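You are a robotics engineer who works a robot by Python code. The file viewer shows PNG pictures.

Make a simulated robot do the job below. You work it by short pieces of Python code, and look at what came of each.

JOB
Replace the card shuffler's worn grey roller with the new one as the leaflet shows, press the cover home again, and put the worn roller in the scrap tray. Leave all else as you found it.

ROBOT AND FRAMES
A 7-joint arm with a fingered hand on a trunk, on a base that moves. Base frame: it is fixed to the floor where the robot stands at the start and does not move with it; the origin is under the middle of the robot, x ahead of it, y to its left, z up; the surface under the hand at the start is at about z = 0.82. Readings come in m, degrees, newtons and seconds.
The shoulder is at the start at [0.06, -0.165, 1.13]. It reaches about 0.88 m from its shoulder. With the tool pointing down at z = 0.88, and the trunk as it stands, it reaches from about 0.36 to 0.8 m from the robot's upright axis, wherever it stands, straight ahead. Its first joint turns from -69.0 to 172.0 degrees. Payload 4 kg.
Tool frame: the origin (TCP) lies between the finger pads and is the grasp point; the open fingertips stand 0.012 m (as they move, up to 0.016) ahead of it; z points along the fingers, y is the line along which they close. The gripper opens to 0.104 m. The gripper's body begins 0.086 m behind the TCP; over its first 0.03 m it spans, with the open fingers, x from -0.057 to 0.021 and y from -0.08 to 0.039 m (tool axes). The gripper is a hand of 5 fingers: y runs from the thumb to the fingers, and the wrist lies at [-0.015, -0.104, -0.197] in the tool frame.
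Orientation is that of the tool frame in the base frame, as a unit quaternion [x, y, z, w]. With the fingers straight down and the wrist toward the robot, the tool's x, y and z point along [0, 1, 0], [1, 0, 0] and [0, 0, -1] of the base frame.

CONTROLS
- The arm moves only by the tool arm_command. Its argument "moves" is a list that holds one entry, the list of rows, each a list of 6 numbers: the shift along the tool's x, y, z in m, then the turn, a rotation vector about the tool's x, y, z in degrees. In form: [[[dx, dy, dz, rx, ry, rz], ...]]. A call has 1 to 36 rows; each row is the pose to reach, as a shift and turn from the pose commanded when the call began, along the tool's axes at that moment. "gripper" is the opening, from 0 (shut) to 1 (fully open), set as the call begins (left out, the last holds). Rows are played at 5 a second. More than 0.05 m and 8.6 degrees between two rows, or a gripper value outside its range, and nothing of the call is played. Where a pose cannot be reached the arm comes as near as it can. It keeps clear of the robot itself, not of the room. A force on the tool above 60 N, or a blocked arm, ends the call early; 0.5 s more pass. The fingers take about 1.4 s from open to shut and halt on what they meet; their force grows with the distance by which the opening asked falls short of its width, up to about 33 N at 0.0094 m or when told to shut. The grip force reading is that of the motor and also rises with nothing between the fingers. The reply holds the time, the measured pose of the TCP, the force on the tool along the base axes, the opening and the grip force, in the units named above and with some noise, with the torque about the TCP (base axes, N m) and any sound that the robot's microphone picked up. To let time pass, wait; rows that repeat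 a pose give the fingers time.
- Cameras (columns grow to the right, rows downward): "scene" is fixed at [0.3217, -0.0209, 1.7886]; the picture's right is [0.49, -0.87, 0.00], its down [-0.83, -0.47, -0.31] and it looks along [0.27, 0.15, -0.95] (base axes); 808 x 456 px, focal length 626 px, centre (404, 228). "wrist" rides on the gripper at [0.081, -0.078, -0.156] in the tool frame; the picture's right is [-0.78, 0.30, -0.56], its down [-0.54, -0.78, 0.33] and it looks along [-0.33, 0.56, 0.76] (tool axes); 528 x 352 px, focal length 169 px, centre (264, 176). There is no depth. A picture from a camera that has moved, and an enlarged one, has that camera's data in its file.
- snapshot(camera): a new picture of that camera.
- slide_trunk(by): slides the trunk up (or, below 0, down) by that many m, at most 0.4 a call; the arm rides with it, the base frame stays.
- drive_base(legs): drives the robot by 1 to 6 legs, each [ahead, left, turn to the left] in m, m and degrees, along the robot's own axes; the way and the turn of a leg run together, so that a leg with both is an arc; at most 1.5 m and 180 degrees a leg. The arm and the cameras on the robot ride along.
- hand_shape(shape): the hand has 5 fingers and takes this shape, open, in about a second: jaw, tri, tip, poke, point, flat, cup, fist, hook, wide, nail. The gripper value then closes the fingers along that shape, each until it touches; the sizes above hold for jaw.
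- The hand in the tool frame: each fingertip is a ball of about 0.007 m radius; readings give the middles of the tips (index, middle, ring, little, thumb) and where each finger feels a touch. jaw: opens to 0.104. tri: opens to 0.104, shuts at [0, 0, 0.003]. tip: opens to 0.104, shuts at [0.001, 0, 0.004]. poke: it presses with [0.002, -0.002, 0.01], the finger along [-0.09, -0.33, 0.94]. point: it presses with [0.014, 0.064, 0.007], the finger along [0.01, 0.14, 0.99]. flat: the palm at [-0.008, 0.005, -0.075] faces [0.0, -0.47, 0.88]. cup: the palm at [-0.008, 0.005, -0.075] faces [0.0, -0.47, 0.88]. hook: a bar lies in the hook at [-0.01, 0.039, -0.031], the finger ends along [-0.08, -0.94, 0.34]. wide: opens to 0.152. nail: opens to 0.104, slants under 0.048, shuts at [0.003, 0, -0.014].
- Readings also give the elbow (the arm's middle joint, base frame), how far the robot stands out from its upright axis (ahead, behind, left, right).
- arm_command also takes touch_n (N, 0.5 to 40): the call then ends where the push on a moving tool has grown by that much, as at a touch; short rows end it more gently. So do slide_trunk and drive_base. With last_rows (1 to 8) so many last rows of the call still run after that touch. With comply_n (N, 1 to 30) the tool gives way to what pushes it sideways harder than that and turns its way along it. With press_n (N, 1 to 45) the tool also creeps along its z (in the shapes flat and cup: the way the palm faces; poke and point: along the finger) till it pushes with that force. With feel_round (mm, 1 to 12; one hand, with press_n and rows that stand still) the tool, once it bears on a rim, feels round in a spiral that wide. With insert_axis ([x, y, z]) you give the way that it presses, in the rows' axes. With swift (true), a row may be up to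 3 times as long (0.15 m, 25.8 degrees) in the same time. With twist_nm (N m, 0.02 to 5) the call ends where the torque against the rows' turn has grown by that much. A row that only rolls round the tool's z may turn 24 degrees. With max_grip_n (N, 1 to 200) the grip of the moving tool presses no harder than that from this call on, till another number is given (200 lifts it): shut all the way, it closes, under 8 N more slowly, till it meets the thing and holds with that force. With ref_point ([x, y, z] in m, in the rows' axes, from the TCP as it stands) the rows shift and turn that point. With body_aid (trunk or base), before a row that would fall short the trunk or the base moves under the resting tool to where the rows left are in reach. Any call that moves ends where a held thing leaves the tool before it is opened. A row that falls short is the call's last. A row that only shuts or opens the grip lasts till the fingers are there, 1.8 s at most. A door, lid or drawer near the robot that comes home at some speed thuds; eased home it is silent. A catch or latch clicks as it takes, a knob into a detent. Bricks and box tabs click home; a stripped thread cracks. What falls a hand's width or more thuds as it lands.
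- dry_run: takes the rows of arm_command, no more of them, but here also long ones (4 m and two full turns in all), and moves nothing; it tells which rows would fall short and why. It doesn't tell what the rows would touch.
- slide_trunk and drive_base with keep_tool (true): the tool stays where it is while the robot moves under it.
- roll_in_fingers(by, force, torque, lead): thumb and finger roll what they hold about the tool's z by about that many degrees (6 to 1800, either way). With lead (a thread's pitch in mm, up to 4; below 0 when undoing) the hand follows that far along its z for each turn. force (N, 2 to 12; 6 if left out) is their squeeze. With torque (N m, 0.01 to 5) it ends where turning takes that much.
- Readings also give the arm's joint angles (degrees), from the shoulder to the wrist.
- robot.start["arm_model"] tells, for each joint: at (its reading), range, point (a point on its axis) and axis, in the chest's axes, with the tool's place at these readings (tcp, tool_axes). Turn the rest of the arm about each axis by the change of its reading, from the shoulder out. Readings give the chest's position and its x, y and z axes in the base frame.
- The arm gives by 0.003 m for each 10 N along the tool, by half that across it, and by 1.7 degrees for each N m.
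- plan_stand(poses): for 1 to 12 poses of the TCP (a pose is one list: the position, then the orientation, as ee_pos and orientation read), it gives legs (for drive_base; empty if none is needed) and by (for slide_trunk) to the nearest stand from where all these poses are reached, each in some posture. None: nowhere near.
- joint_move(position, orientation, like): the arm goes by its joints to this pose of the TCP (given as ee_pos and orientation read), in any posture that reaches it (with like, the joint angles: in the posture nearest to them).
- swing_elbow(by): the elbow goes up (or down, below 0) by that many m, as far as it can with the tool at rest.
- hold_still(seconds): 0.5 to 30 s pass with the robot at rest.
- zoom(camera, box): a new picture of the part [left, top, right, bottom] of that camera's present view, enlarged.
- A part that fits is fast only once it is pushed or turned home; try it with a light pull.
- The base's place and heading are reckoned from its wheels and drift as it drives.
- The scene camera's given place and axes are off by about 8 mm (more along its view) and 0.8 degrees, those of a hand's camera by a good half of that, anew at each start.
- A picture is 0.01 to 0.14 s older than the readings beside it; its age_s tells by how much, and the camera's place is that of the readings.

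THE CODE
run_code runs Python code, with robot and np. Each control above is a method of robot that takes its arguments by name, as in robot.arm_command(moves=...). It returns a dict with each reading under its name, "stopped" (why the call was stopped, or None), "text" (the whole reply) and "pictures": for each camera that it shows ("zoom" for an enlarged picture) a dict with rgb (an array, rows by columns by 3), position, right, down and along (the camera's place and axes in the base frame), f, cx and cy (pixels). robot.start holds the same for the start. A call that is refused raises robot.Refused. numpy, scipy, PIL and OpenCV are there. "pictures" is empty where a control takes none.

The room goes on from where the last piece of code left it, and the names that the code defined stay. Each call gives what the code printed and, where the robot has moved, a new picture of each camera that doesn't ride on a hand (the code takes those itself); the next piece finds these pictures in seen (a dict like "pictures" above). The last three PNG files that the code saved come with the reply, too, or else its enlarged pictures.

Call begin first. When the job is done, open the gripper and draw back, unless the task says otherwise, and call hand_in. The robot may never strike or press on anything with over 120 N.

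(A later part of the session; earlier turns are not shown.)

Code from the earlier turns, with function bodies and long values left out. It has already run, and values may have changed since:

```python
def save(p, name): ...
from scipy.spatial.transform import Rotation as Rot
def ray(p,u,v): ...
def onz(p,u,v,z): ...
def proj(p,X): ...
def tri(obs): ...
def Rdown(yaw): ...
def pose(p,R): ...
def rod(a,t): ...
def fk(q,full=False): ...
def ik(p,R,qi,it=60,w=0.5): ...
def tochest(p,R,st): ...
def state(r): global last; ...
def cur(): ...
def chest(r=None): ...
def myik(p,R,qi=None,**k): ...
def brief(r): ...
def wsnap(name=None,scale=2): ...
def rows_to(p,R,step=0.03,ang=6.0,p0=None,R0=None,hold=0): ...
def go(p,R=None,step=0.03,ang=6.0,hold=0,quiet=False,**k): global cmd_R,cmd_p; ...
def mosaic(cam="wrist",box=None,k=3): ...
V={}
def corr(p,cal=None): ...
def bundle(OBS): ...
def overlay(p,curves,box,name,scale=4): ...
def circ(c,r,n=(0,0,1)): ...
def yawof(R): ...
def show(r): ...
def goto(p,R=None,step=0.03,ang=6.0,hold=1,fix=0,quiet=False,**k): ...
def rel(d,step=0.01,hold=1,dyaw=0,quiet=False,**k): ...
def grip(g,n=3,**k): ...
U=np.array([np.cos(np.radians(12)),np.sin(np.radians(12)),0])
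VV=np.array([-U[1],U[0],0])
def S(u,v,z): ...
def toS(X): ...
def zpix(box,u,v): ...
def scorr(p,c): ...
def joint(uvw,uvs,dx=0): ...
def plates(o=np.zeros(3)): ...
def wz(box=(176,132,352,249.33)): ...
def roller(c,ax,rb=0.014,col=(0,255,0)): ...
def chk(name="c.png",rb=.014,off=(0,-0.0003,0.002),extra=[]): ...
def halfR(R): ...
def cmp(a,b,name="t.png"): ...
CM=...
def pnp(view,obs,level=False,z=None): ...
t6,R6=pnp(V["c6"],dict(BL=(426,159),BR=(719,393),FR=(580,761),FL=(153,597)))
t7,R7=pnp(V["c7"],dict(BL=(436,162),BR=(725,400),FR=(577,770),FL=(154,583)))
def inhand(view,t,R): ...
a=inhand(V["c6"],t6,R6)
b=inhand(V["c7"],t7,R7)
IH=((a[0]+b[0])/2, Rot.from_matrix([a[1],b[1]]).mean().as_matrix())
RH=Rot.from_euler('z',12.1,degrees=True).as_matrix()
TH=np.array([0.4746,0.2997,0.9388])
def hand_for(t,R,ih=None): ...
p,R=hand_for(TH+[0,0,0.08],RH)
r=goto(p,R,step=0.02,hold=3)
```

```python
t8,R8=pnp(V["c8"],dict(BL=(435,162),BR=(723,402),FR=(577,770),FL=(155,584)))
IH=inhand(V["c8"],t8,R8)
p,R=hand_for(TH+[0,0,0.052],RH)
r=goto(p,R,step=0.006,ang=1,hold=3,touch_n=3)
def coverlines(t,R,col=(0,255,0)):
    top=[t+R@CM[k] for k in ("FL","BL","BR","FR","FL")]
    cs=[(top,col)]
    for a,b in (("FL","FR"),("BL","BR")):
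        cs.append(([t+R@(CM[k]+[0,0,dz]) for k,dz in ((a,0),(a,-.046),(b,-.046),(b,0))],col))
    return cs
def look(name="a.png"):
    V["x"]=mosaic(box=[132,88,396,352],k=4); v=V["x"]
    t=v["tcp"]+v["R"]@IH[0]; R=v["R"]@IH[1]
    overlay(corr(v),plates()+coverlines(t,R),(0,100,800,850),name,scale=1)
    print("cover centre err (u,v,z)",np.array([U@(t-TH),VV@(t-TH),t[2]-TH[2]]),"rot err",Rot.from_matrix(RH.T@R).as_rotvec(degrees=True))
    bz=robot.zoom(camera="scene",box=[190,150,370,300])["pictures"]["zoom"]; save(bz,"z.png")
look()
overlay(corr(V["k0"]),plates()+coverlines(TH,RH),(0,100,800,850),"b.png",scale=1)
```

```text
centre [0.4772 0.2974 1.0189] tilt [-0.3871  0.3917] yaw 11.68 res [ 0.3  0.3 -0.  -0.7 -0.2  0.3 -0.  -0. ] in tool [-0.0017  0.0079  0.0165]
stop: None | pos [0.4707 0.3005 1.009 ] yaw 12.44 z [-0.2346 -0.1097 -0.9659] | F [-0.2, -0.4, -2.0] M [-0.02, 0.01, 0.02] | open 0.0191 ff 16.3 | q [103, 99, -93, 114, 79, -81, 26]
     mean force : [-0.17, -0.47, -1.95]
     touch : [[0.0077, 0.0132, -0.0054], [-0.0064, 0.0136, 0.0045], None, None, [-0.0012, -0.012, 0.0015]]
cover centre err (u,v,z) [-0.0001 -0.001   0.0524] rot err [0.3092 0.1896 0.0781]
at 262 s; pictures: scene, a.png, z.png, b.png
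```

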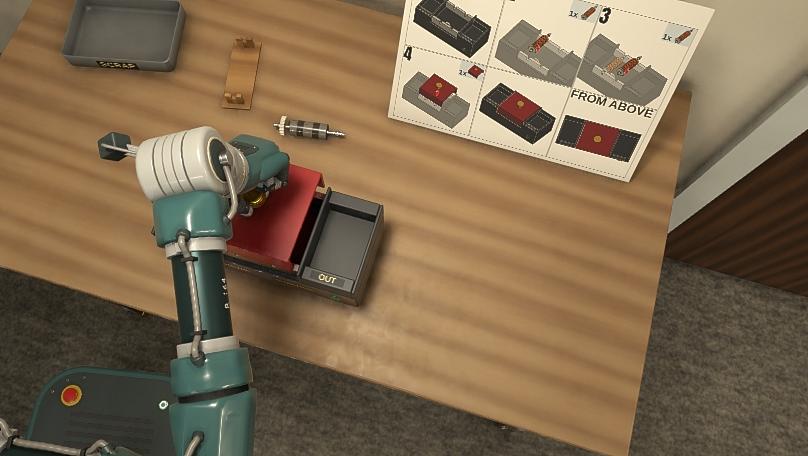

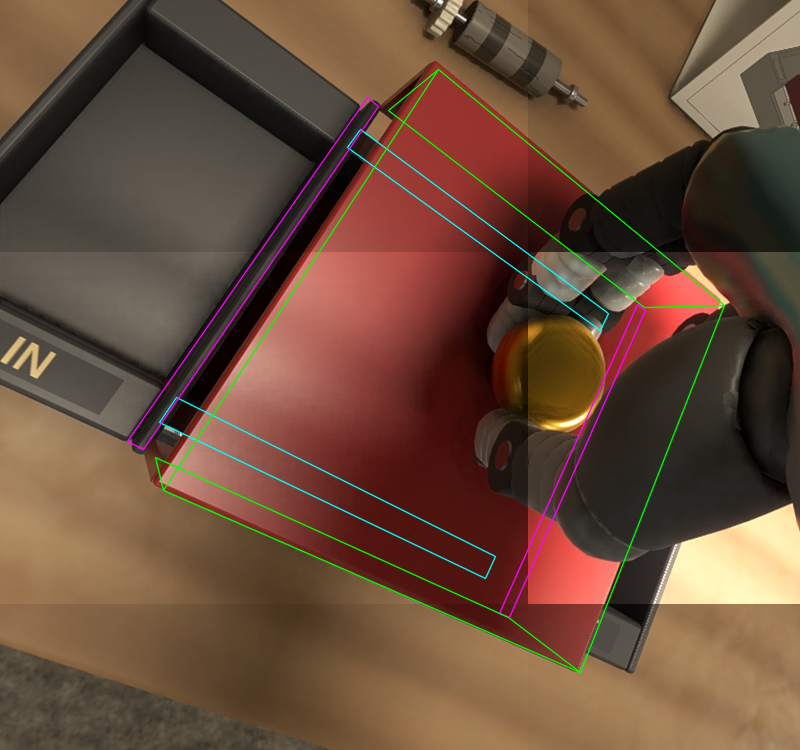

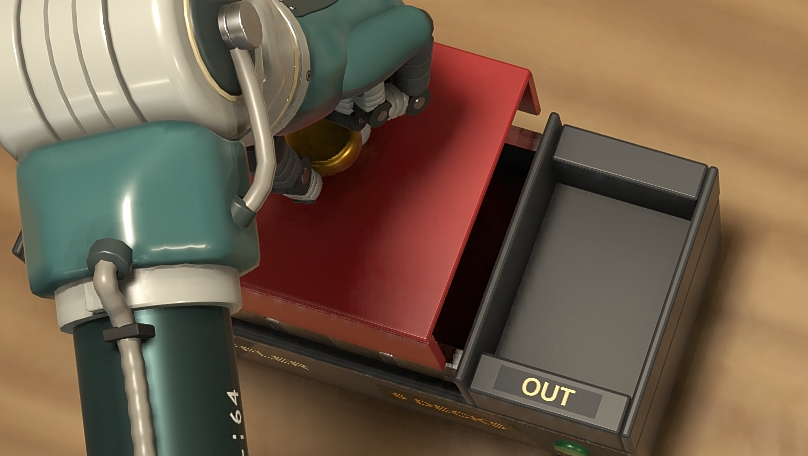

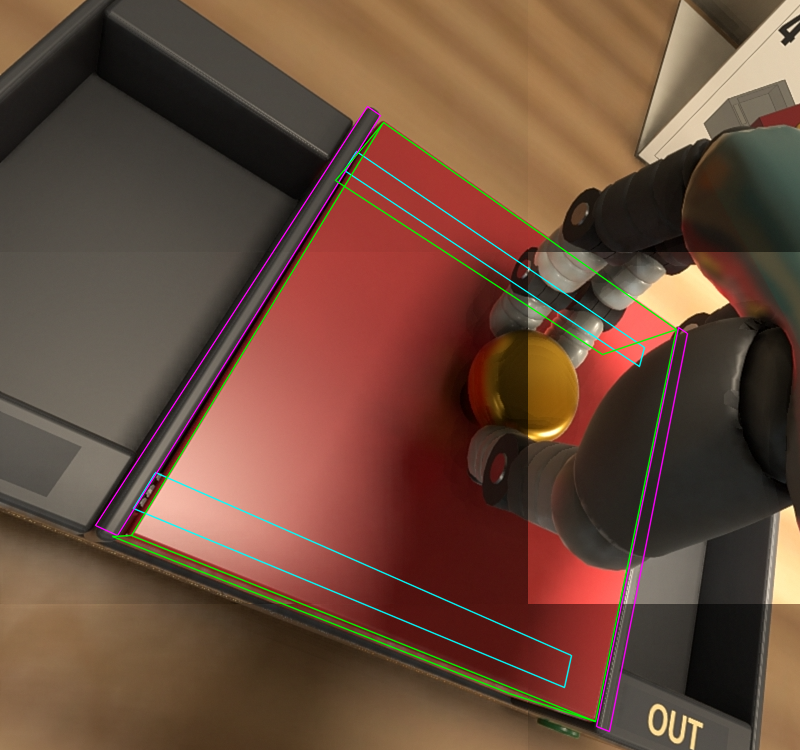

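```python
def camR(v): return np.column_stack([v["right"],v["down"],v["along"]])
ks=[k for k in V if k!="x"]
CT=np.median([V[k]["R"].T@(V[k]["position"]-V[k]["tcp"]) for k in ks],0); CR=Rot.from_matrix([V[k]["R"].T@camR(V[k]) for k in ks]).mean().as_matrix()
print(CT)
def retool(v):
    R=Rot.from_matrix(camR(v)@CR.T).as_matrix(); t=v["position"]-R@CT
    d=t-v["tcp"]; v["R"],v["tcp"]=R,t; return d
for k in ("k0","c6","c7","c8","x"): print(k,retool(V[k]))
pnp(V["k0"],dict(BL=(382,222),FR=(594,821),FL=(130,635),knob=(537,486)),level=True)
t8,R8=pnp(V["c8"],dict(BL=(435,162),BR=(723,402),FR=(577,770),FL=(155,584)))
IH=inhand(V["c8"],t8,R8)
def look(name="a.png"):
    r=state(robot.hold_still(seconds=0.5))
    V["x"]=mosaic(box=[132,88,396,352],k=4); v=V["x"]; retool(v)
    t=v["tcp"]+v["R"]@IH[0]; R=v["R"]@IH[1]
    overlay(corr(v),plates()+coverlines(t,R),(50,120,750,820),name,scale=2)
    print("cover centre err (u,v,z)",np.array([U@(t-TH),VV@(t-TH),t[2]-TH[2]]),"rot err",Rot.from_matrix(RH.T@R).as_rotvec(degrees=True),"F",r["mean force"],"M",r["moment"])
    bz=robot.zoom(camera="scene",box=[190,150,370,300])["pictures"]["zoom"]; save(bz,"z.png")
look()
```

```text
[ 0.0819 -0.0764 -0.155 ]
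k0 [0.0008 0.0007 0.0002]
c6 [ 0.0001  0.0004 -0.0008]
c7 [ 0.0001  0.0004 -0.0009]
c8 [ 0.0001 -0.0016  0.0007]
x [0.0001 0.0007 0.0015]
centre [0.4745 0.2998 0.9388] tilt [ 0.0019 -0.0009] yaw 12.11 res [ 0.7  0.4  1.   0.2 -0.1 -0.  -1.4 -0.5  0.1 -0. ] in tool [ 0.0001 -0.0008  0.0258]
centre [0.4772 0.2974 1.0189] tilt [-0.3881  0.3914] yaw 11.68 res [ 0.3  0.3 -0.  -0.7 -0.2  0.3 -0.  -0. ] in tool [-0.0001  0.0083  0.0169]
cover centre err (u,v,z) [0.0004 0.0011 0.0533] rot err [ 0.1884  0.0961 -0.0442] F [0.15, 0.05, -1.84] M [0.01, 0.02, -0.01]
at 262 s; pictures: scene, a.png, z.png
```

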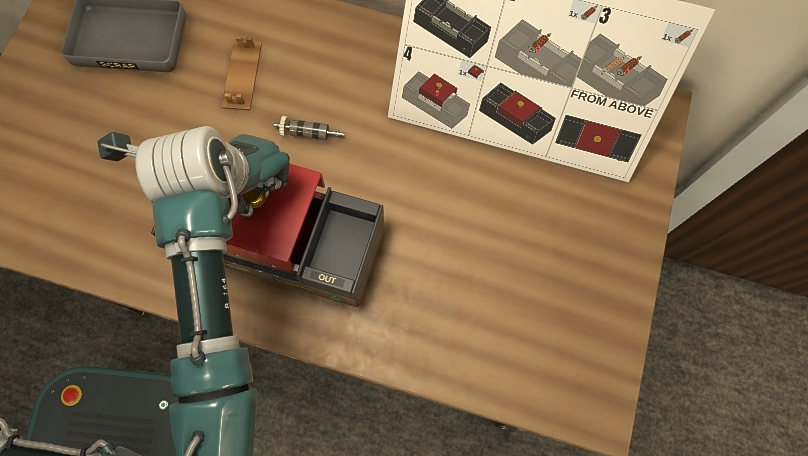

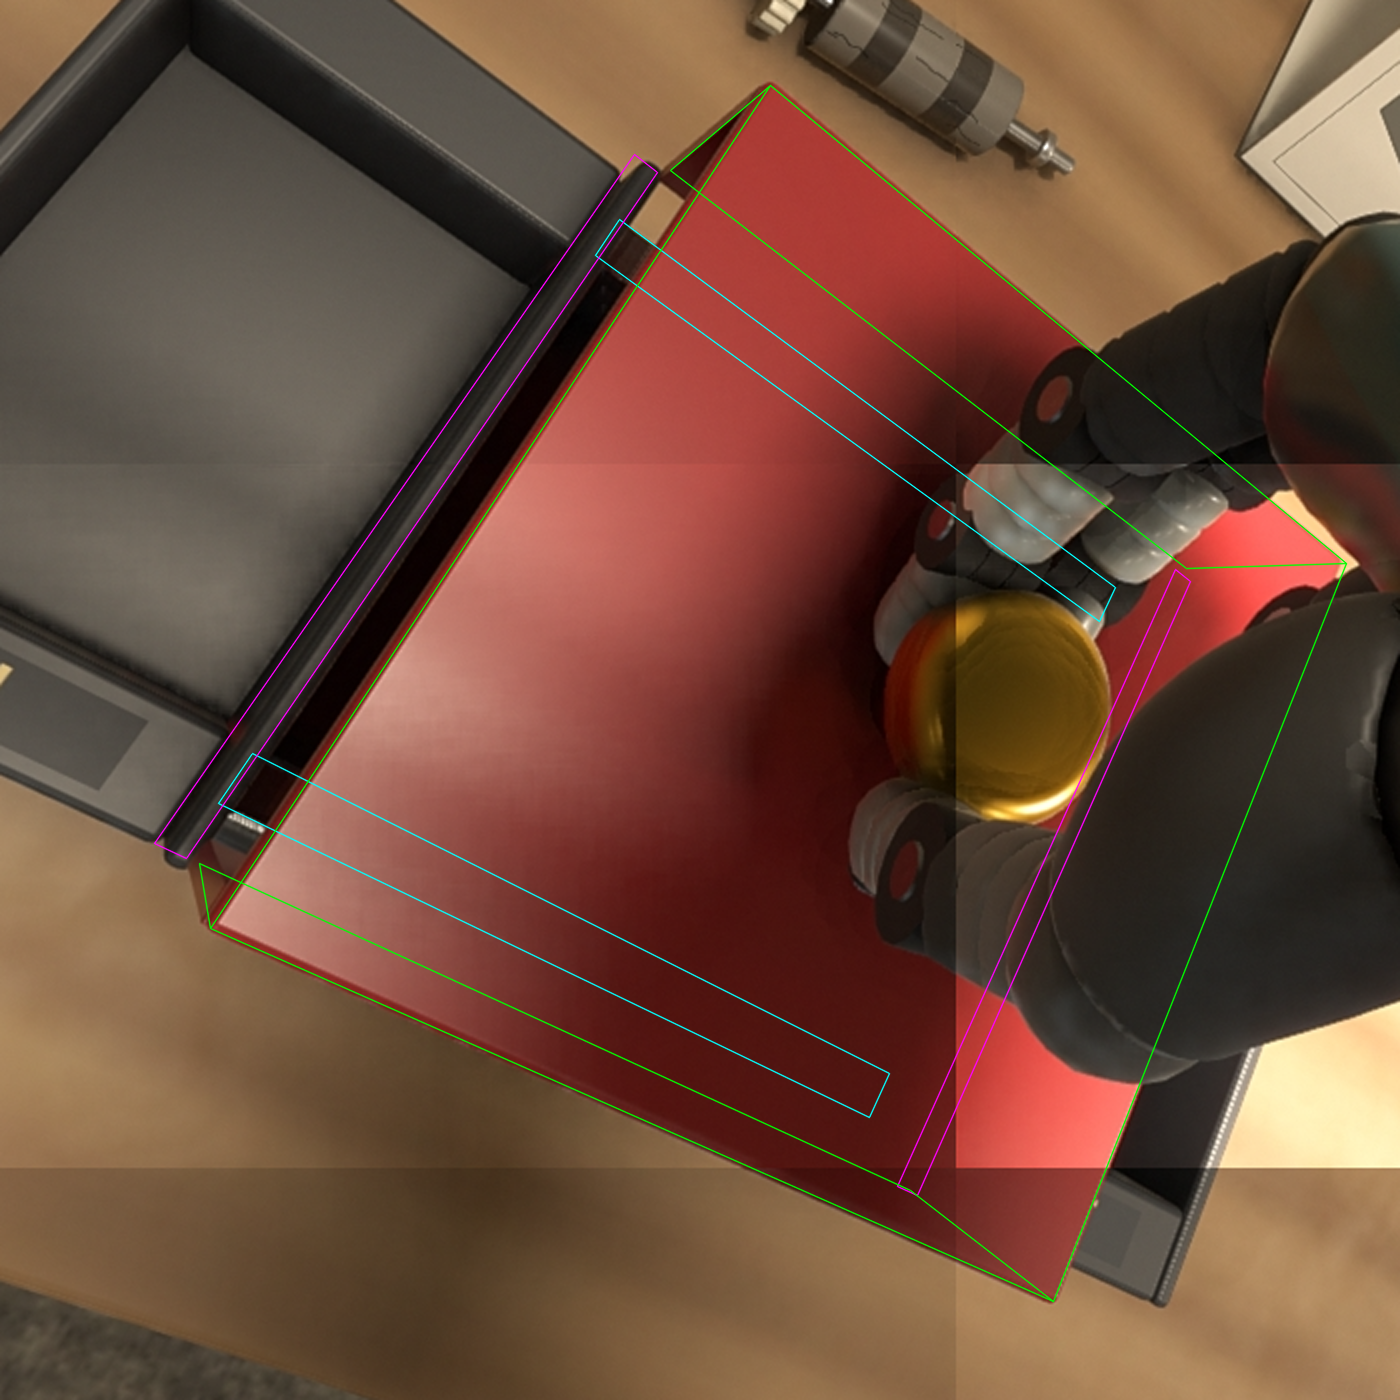

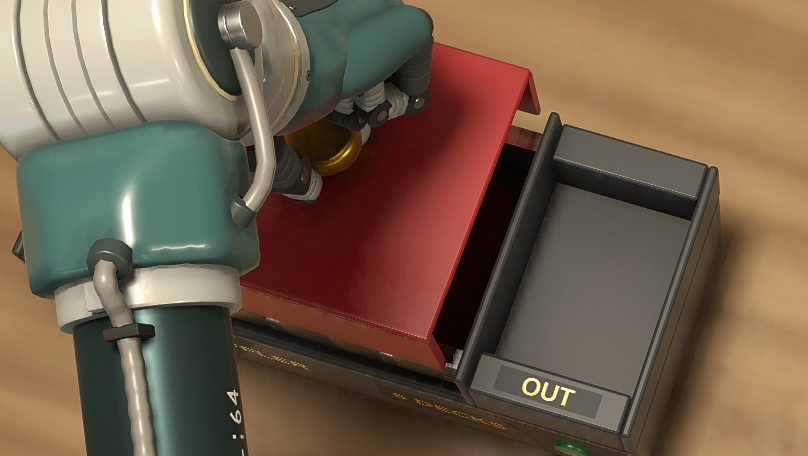

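```python
r=rel(-0.0023*VV-0.0006*U,hold=2)
r=rel([0,0,-0.020],step=0.002,touch_n=2.0,hold=2)
look()
```

```text
stop: None | pos [0.4702 0.2994 1.0098] yaw 12.44 z [-0.2346 -0.1097 -0.9659] | F [-0.2, -0.3, -1.5] M [0.01, -0.01, 0.01] | open 0.0183 ff 16.3 | q [103, 99, -93, 114, 80, -81, 25]
     mean force : [0.08, -0.33, -1.65]
     touch : [[0.0076, 0.0134, -0.0038], [-0.0063, 0.0129, 0.0046], None, None, [0.0001, -0.0123, 0.001]]
stop: stopped in row 10: the force on the tool changed by as much as was asked; the commanded pose now lies on the row's line, as far along as the tool got | pos [0.4707 0.2992 0.9953] yaw 12.42 z [-0.2316 -0.1122 -0.9663] | F [0.2, -0.1, -1.1] M [0.0, -0.02, 0.02] | open 0.0189 ff 16.4 | q [101, 100, -94, 114, 78, -78, 26]
     touch : [[0.0056, 0.0125, -0.0017], [-0.006, 0.0119, 0.0038], None, None, [0.0005, -0.013, -0.0031]]
     stopped in row 10 : the force on the tool changed by as much as was asked; the commanded pose now lies on the row's line, as far along as the tool got
cover centre err (u,v,z) [-0.0001 -0.0022  0.0365] rot err [ 0.1138  0.0698 -0.0024] F [0.01, 0.27, -1.01] M [0.03, -0.03, 0.03]
at 266 s; pictures: scene, a.png, z.png
```

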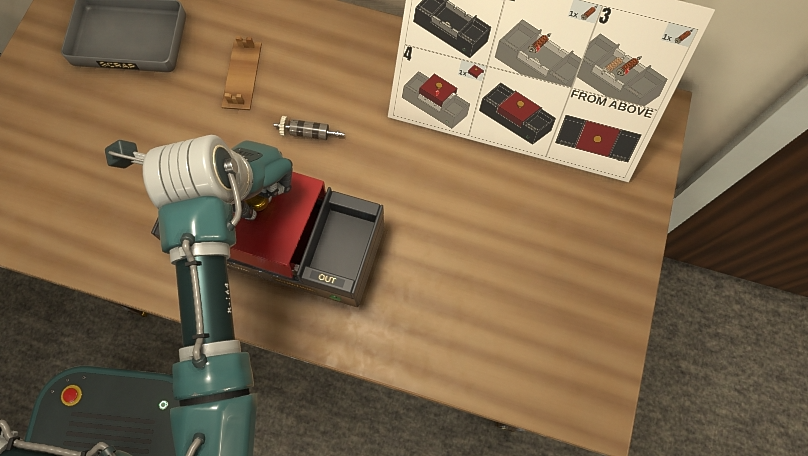

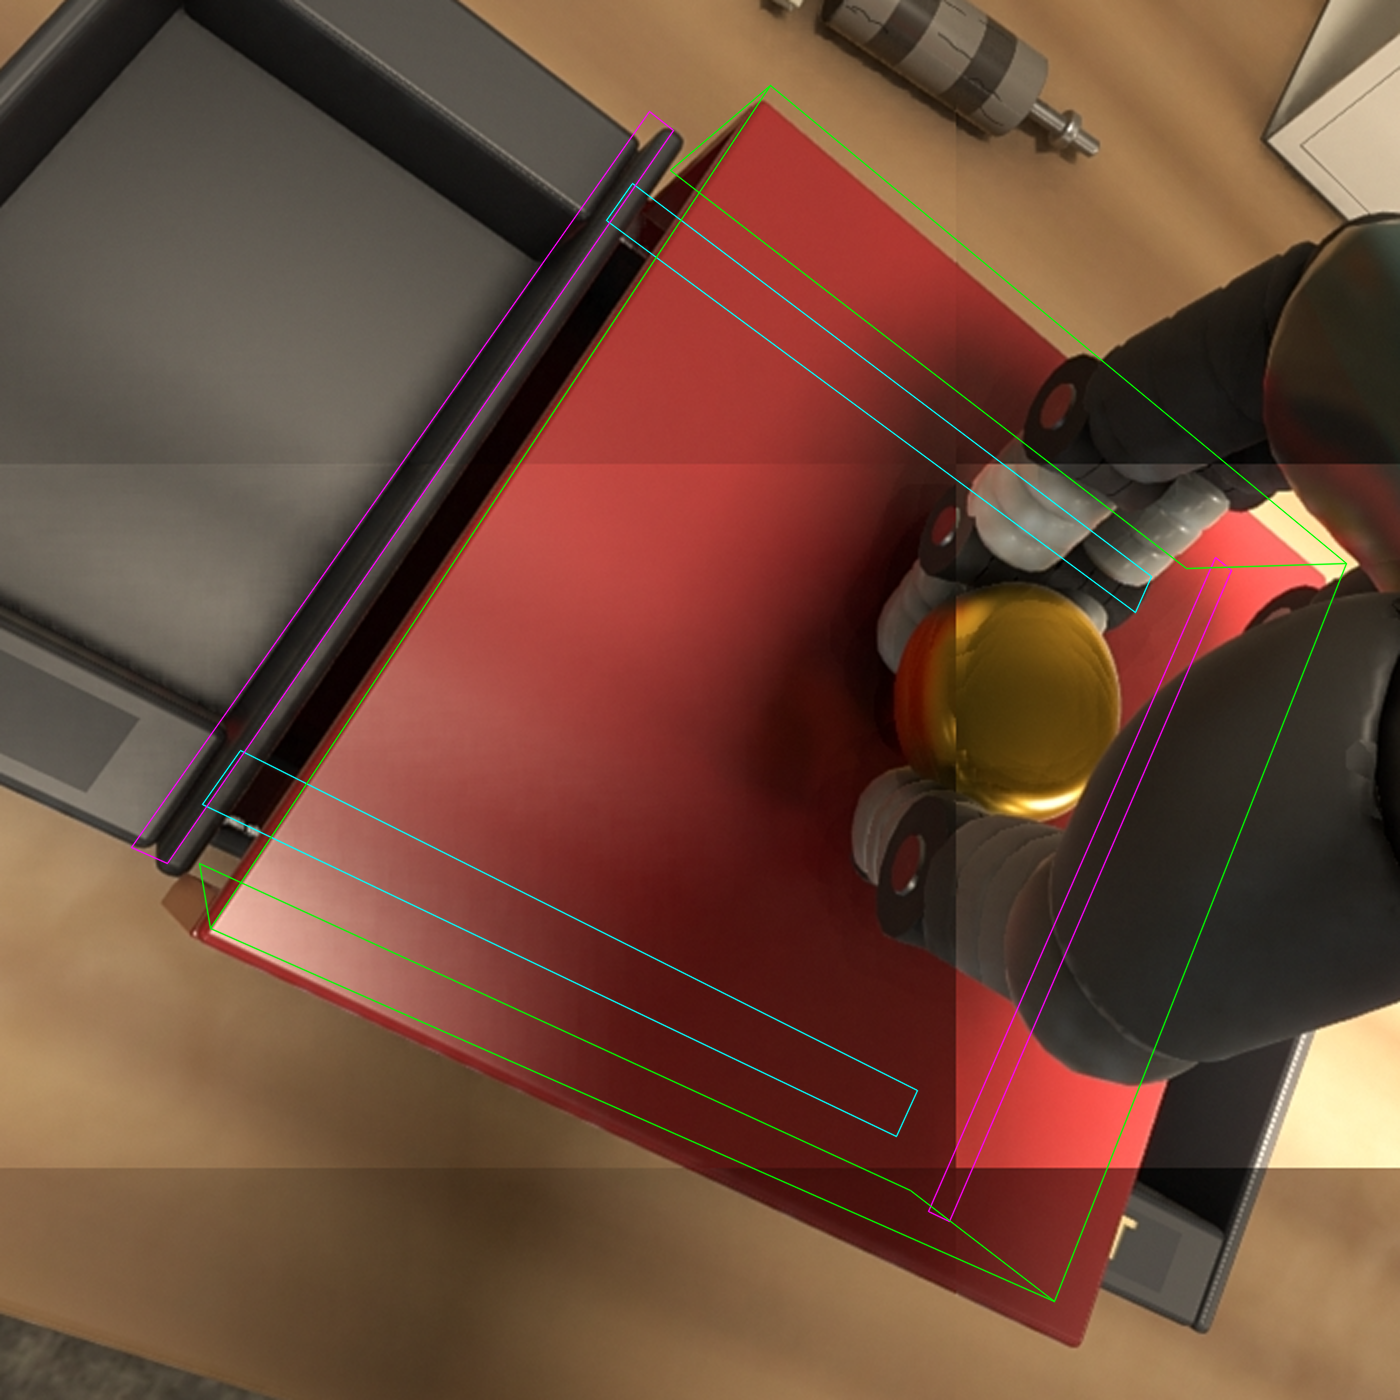

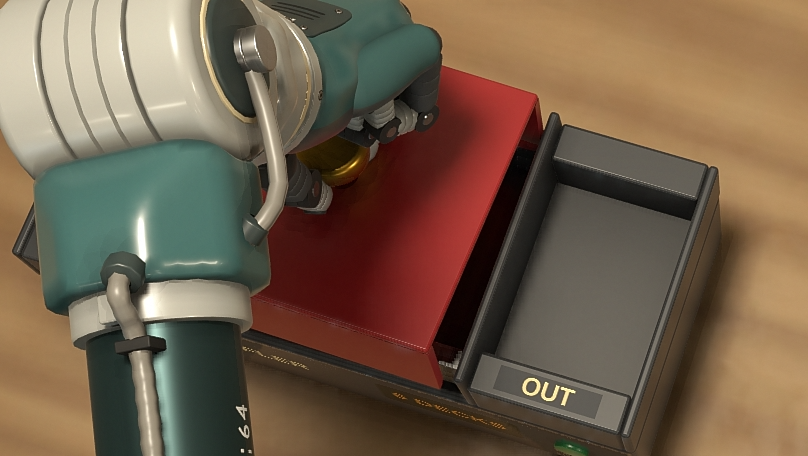

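```python
r=rel([0,0,0.017],step=0.003,hold=3)
r=state(robot.hold_still(seconds=3)); show(r)
look()
save(V["x"],"b.png")
```

```text
stop: None | pos [0.4702 0.2998 1.0129] yaw 12.40 z [-0.2339 -0.1153 -0.9654] | F [-1.1, -1.2, -2.3] M [-0.09, -0.01, -0.03] | open 0.0171 ff 15.6 | q [102, 99, -92, 114, 80, -82, 26]
     mean force : [0.06, -0.77, -1.65]
     touch : [[0.0084, 0.0159, -0.0073], [-0.0034, 0.0093, 0.0066], None, None, [0.0009, -0.0128, -0.0016]]
stop: None | pos [0.4703 0.3    1.0128] yaw 12.24 z [-0.2356 -0.1137 -0.9652] | F [0.5, -0.9, -1.7] M [-0.08, -0.02, -0.04] | open 0.0171 ff 16.1 | q [102, 99, -92, 114, 80, -82, 26]
     mean force : [-0.13, -0.95, -1.97]
     touch : [[0.0081, 0.0148, -0.0066], [-0.0051, 0.0086, 0.007], None, None, [0.0013, -0.0132, -0.0021]]
cover centre err (u,v,z) [-0.0012 -0.0001  0.0553] rot err [ 0.0833  0.164  -0.1721] F [0.11, -0.5, -1.65] M [-0.04, 0.0, 0.01]
at 272 s; pictures: scene, a.png, z.png, b.png
```

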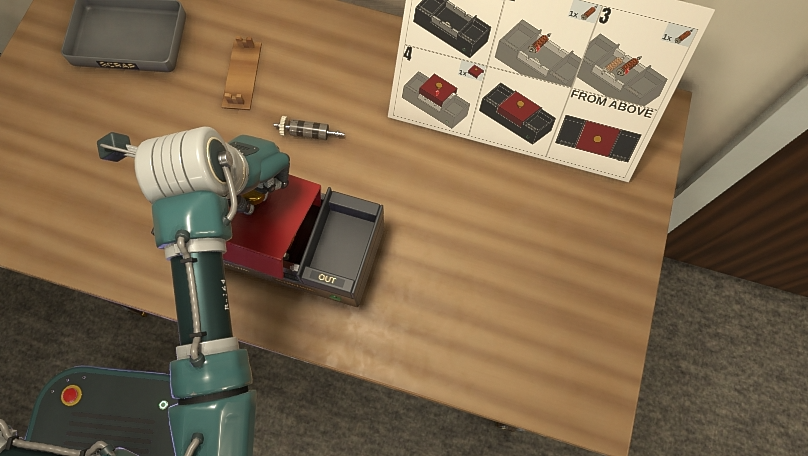

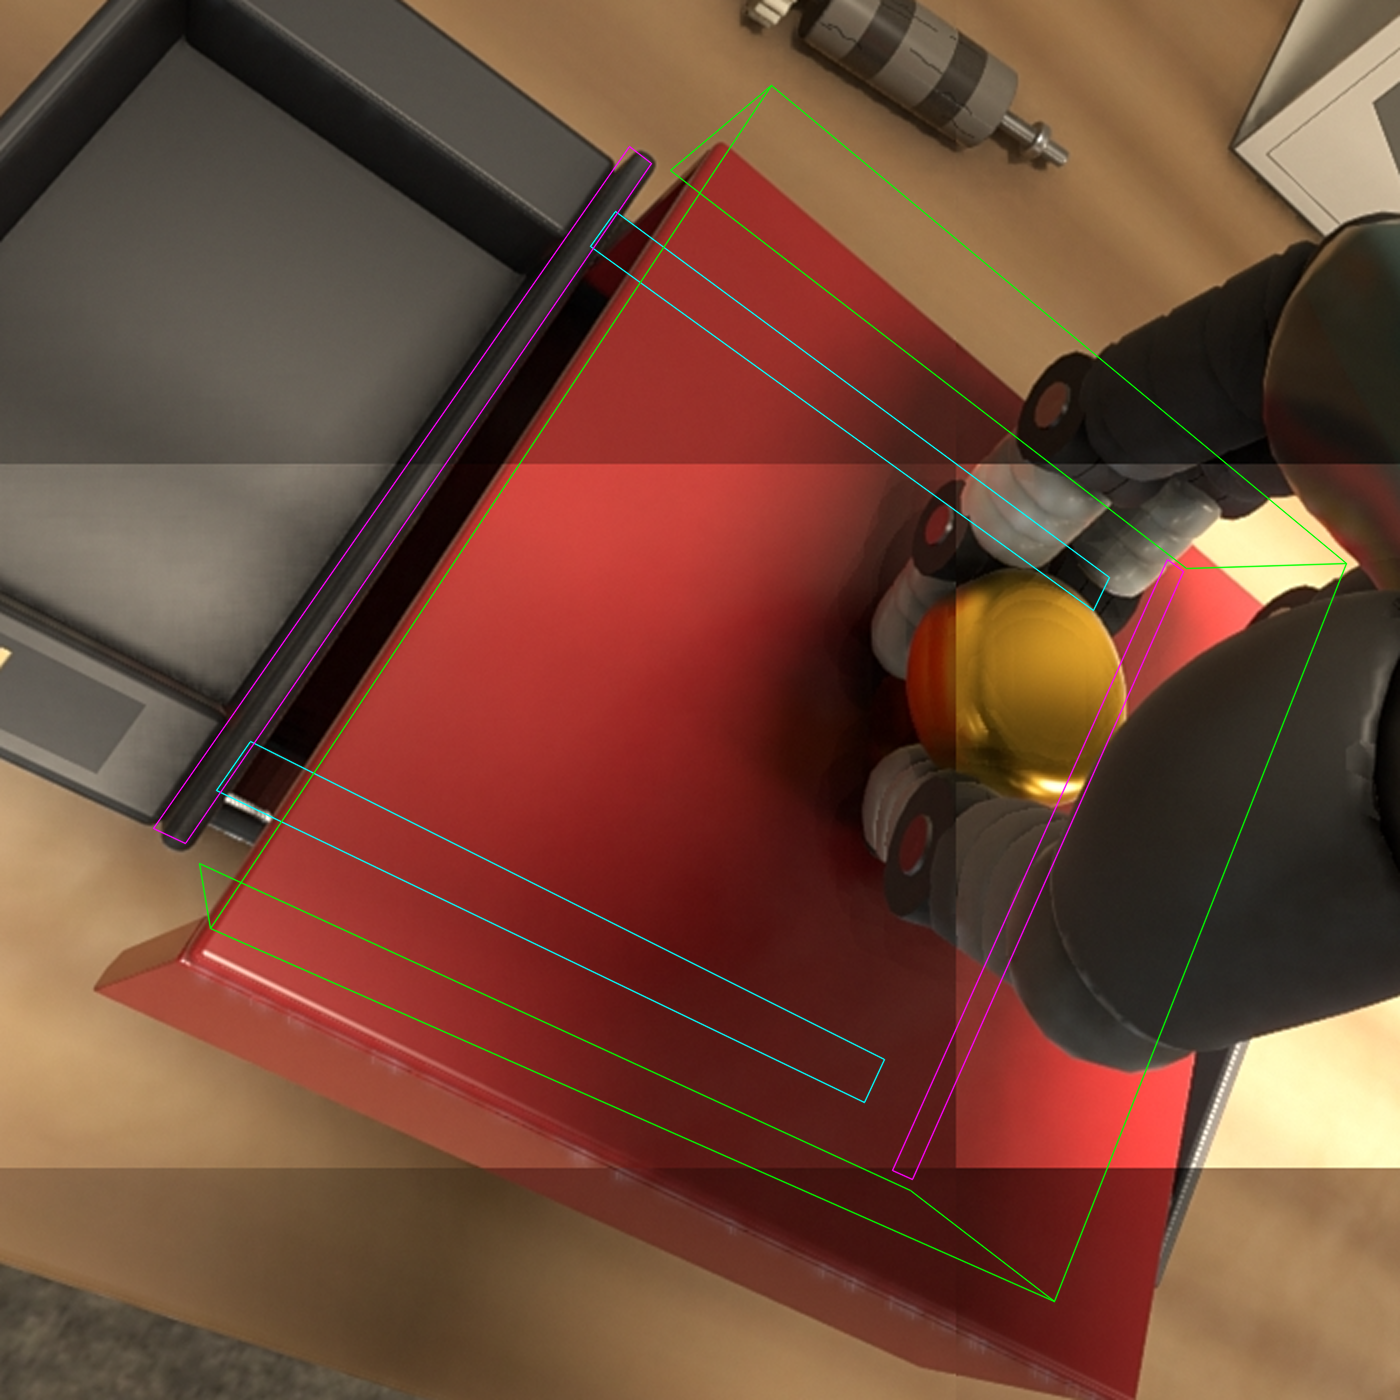

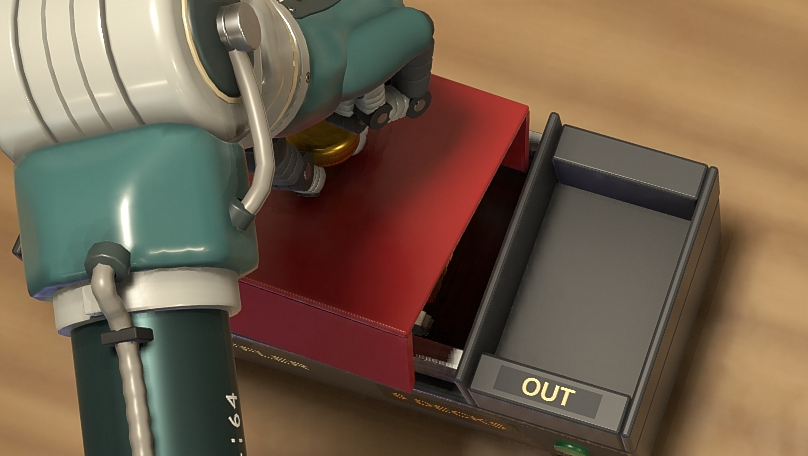

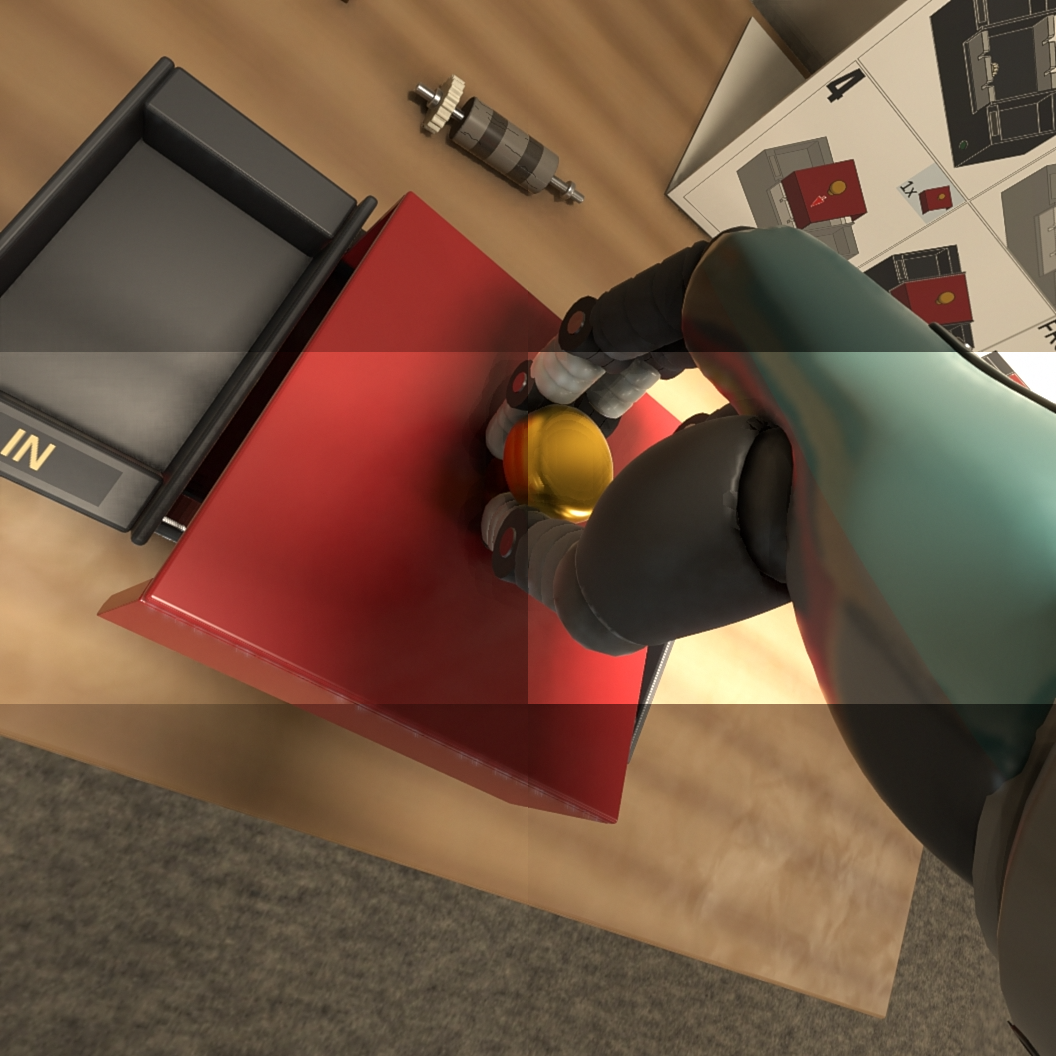

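```python
pnp(V["x"],dict(BL=(411,191),FR=(617,822),FL=(146,598),knob=(572,457)))
r=rel([0,0,0.04]-0.003*VV,step=0.004,hold=3)
r=state(robot.hold_still(seconds=3)); show(r); print(r["fingertips"])
V["d1"]=mosaic(box=[132,88,396,352],k=4); retool(V["d1"]); save(V["d1"],"a.png")
r=state(robot.hold_still(seconds=3)); show(r)
V["d2"]=mosaic(box=[132,88,396,352],k=4); retool(V["d2"]); cmp(V["d1"],V["d2"])
```

```text
centre [0.4689 0.3002 1.0001] tilt [ 0.1879 18.3886] yaw 10.02 res [-1.2 -0.3  0.7 -0.6 -0.3 -1.2  0.7  2.5] in tool [0.0014 0.0027 0.0121]
stop: None | pos [0.4712 0.2948 1.0516] yaw 12.41 z [-0.2354 -0.114  -0.9652] | F [-0.1, 0.1, -2.3] M [0.02, -0.03, 0.0] | open 0.0149 ff 16.3 | q [104, 98, -86, 112, 82, -88, 24]
     mean force : [0.28, -0.06, -1.83]
     touch : [[0.0085, 0.0155, -0.0064], [-0.0043, 0.0086, 0.0077], None, None, [0.0026, -0.0139, -0.0018]]
stop: None | pos [0.4712 0.2948 1.0516] yaw 12.41 z [-0.2354 -0.114  -0.9652] | F [-0.2, 1.6, -1.9] M [-0.02, -0.02, -0.04] | open 0.0143 ff 16.0 | q [104, 98, -86, 112, 82, -88, 24]
     mean force : [0.02, 0.05, -1.83]
     touch : [[0.0077, 0.0158, -0.006], [-0.0075, 0.0086, 0.0041], None, None, [0.0015, -0.0131, -0.0014]]
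[[0.0086, 0.0102, 0.0027], [-0.0112, 0.0089, 0.0008], [-0.0245, -0.0039, -0.0648], [-0.0369, -0.0053, -0.071], [0.0002, -0.0118, 0.0021]]
stop: None | pos [0.4712 0.2948 1.0516] yaw 12.41 z [-0.2354 -0.114  -0.9652] | F [0.7, -0.3, -2.3] M [0.02, 0.01, -0.01] | open 0.0147 ff 16.2 | q [104, 98, -86, 112, 82, -88, 24]
     mean force : [-0.13, -0.07, -1.81]
     touch : [[0.0089, 0.0134, -0.0023], [-0.007, 0.0095, 0.0036], None, None, [-0.0007, -0.0127, -0.0023]]
at 281 s; pictures: scene, a.png, t.png
```

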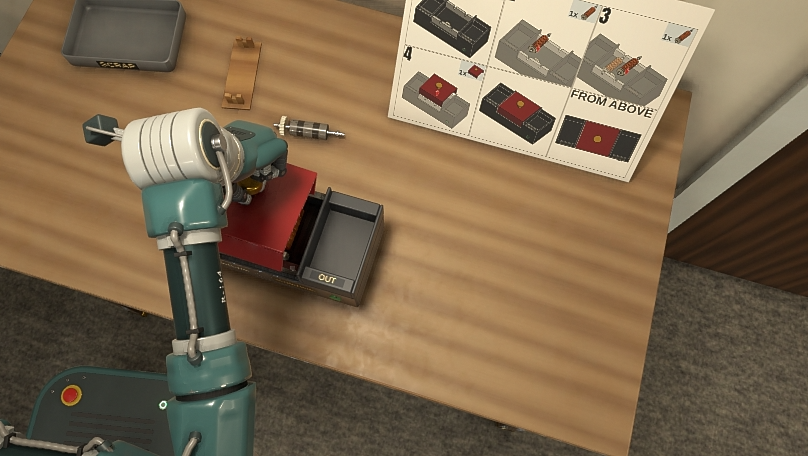

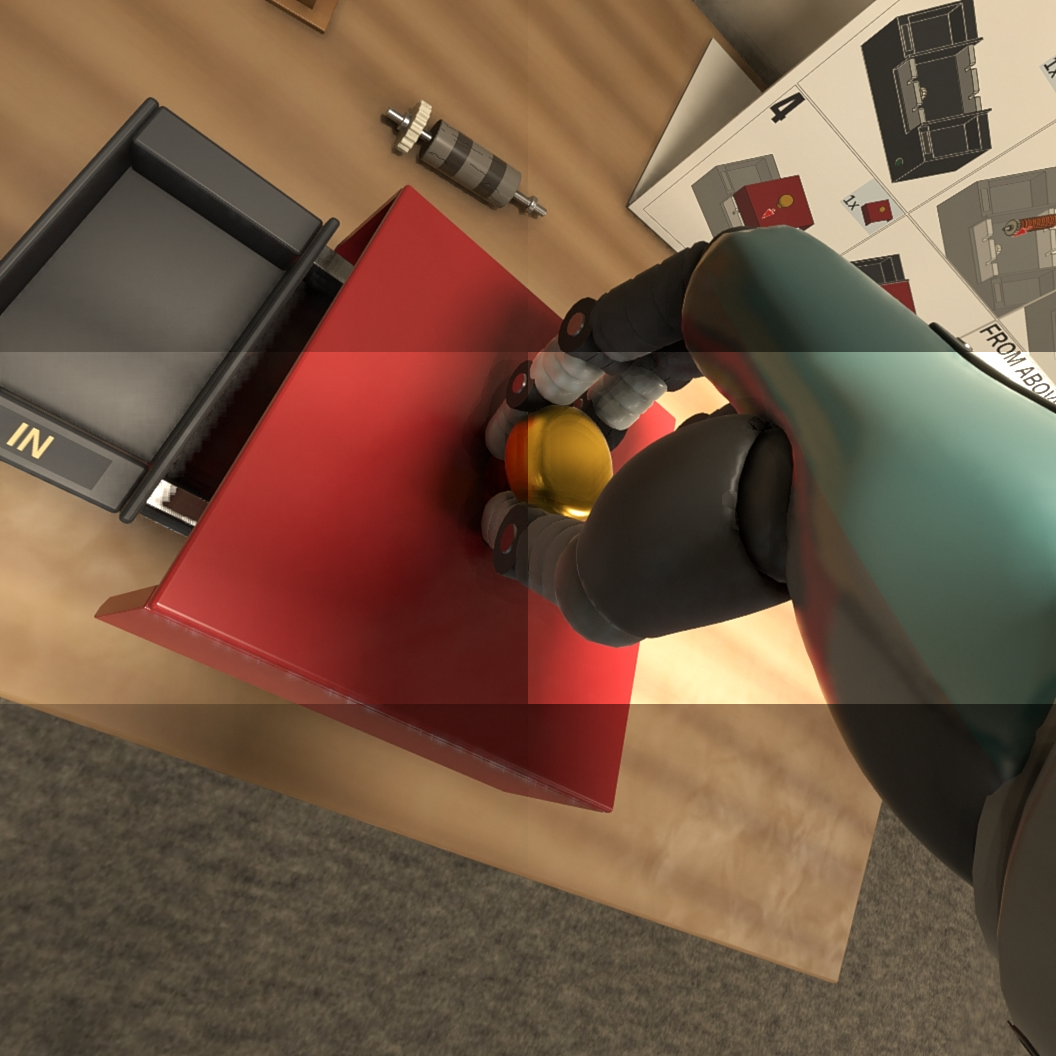

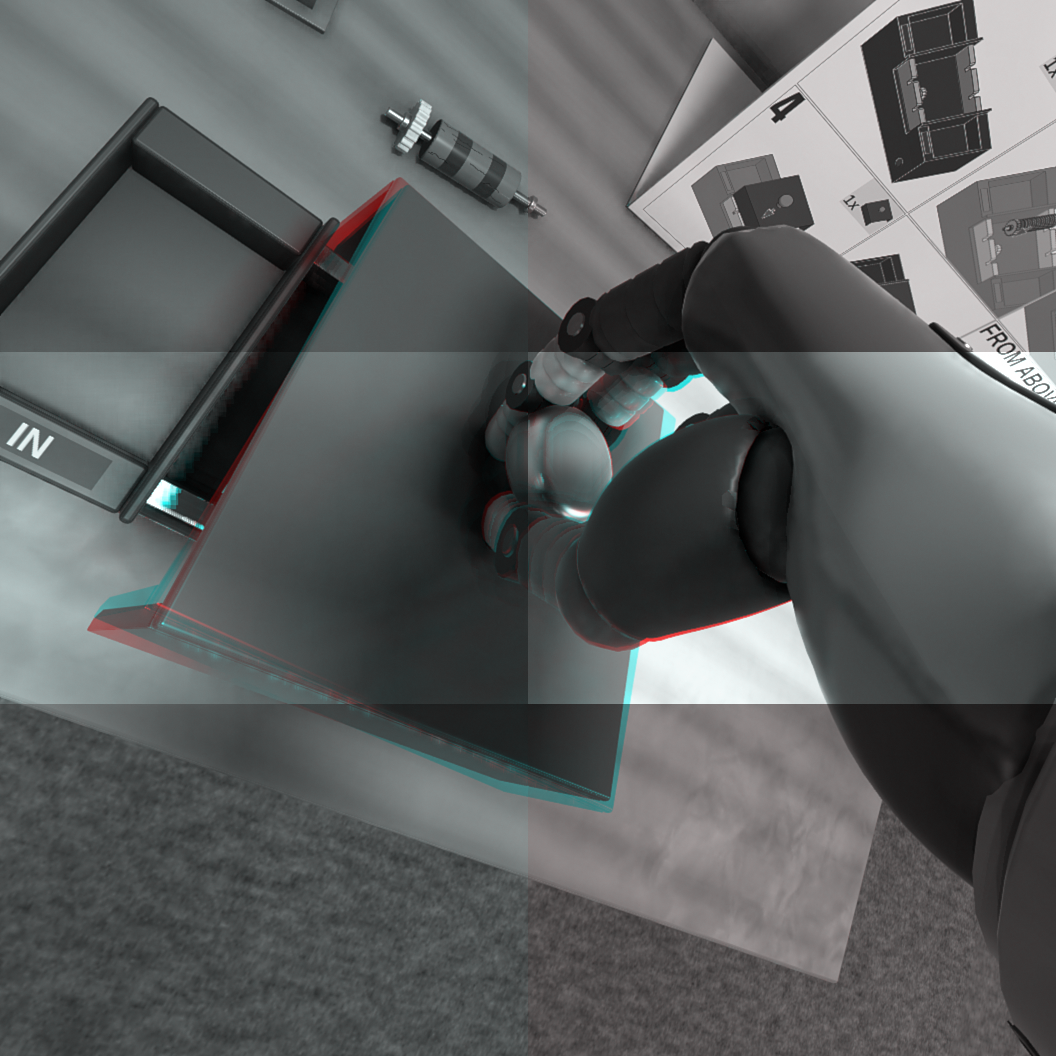

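```python
pnp(V["d1"],dict(BL=(407,185),BR=(677,419),FR=(611,811),FL=(151,606)))
t,R=pnp(V["d2"],dict(BL=(399,178),BR=(664,412),FR=(608,798),FL=(157,625)))
IH=inhand(V["d2"],t,R)
p,R=hand_for(TH+[0,0,0.085],RH); print(p,R)
r=goto(p,R,step=0.005,ang=1.5,hold=3)
r=state(robot.hold_still(seconds=4)); show(r); print(r["fingertips"])
V["d3"]=mosaic(box=[132,88,396,352],k=4); retool(V["d3"]); save(V["d3"],"a.png")
r=state(robot.hold_still(seconds=3)); show(r)
V["d4"]=mosaic(box=[132,88,396,352],k=4); retool(V["d4"]); cmp(V["d3"],V["d4"])
```

```text
centre [0.4707 0.2965 1.0382] tilt [ 3.076  17.9431] yaw 11.20 res [ 0.4  0.1 -0.2  0.   0.2 -0.2 -0.3  0.1] in tool [0.0017 0.0032 0.0131]
centre [0.4704 0.2973 1.0379] tilt [ 6.6821 18.013 ] yaw 13.19 res [ 0.6  0.6 -0.5 -1.5 -0.1  0.6 -0.1 -0.1] in tool [0.0026 0.0031 0.0134]
[0.4708 0.2987 1.0372] [[-0.1721  0.981   0.0893]
 [ 0.9705  0.1844 -0.1554]
 [-0.1689  0.0599 -0.9838]]
stop: None | pos [0.4689 0.299  1.0364] yaw 10.47 z [ 0.0885 -0.1519 -0.9844] | F [-0.6, -0.7, -1.9] M [-0.02, 0.01, -0.05] | open 0.0127 ff 15.9 | q [102, 108, -90, 128, 64, -73, 33]
     mean force : [-0.18, 0.33, -2.18]
     touch : [[0.0084, 0.0127, -0.0015], [-0.0073, 0.0097, 0.0051], None, None, [-0.0002, -0.0129, -0.0023]]
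stop: None | pos [0.4689 0.299  1.0364] yaw 10.47 z [ 0.0885 -0.1519 -0.9844] | F [0.0, 0.0, -1.9] M [0.0, 0.0, 0.04] | open 0.0127 ff 15.4 | q [102, 108, -90, 128, 64, -73, 33]
     mean force : [-0.05, -0.15, -1.92]
     touch : [[0.0089, 0.0116, -0.0011], [-0.007, 0.0093, 0.0038], None, None, [0.0002, -0.0132, -0.0018]]
[[0.0086, 0.0102, 0.0027], [-0.009, 0.0085, 0.002], [-0.0245, -0.0039, -0.0648], [-0.0369, -0.0053, -0.071], [-0.0005, -0.0133, 0.0023]]
stop: None | pos [0.4689 0.299  1.0364] yaw 10.47 z [ 0.0885 -0.1519 -0.9844] | F [-0.1, 0.3, -1.2] M [0.03, -0.02, -0.02] | open 0.0133 ff 16.5 | q [102, 108, -90, 128, 64, -73, 33]
     mean force : [0.16, -0.15, -1.79]
     touch : [[0.008, 0.0121, -0.0009], [-0.0076, 0.0087, 0.0035], None, None, [0.0007, -0.0138, -0.0011]]
at 291 s; pictures: scene, a.png, t.png
```

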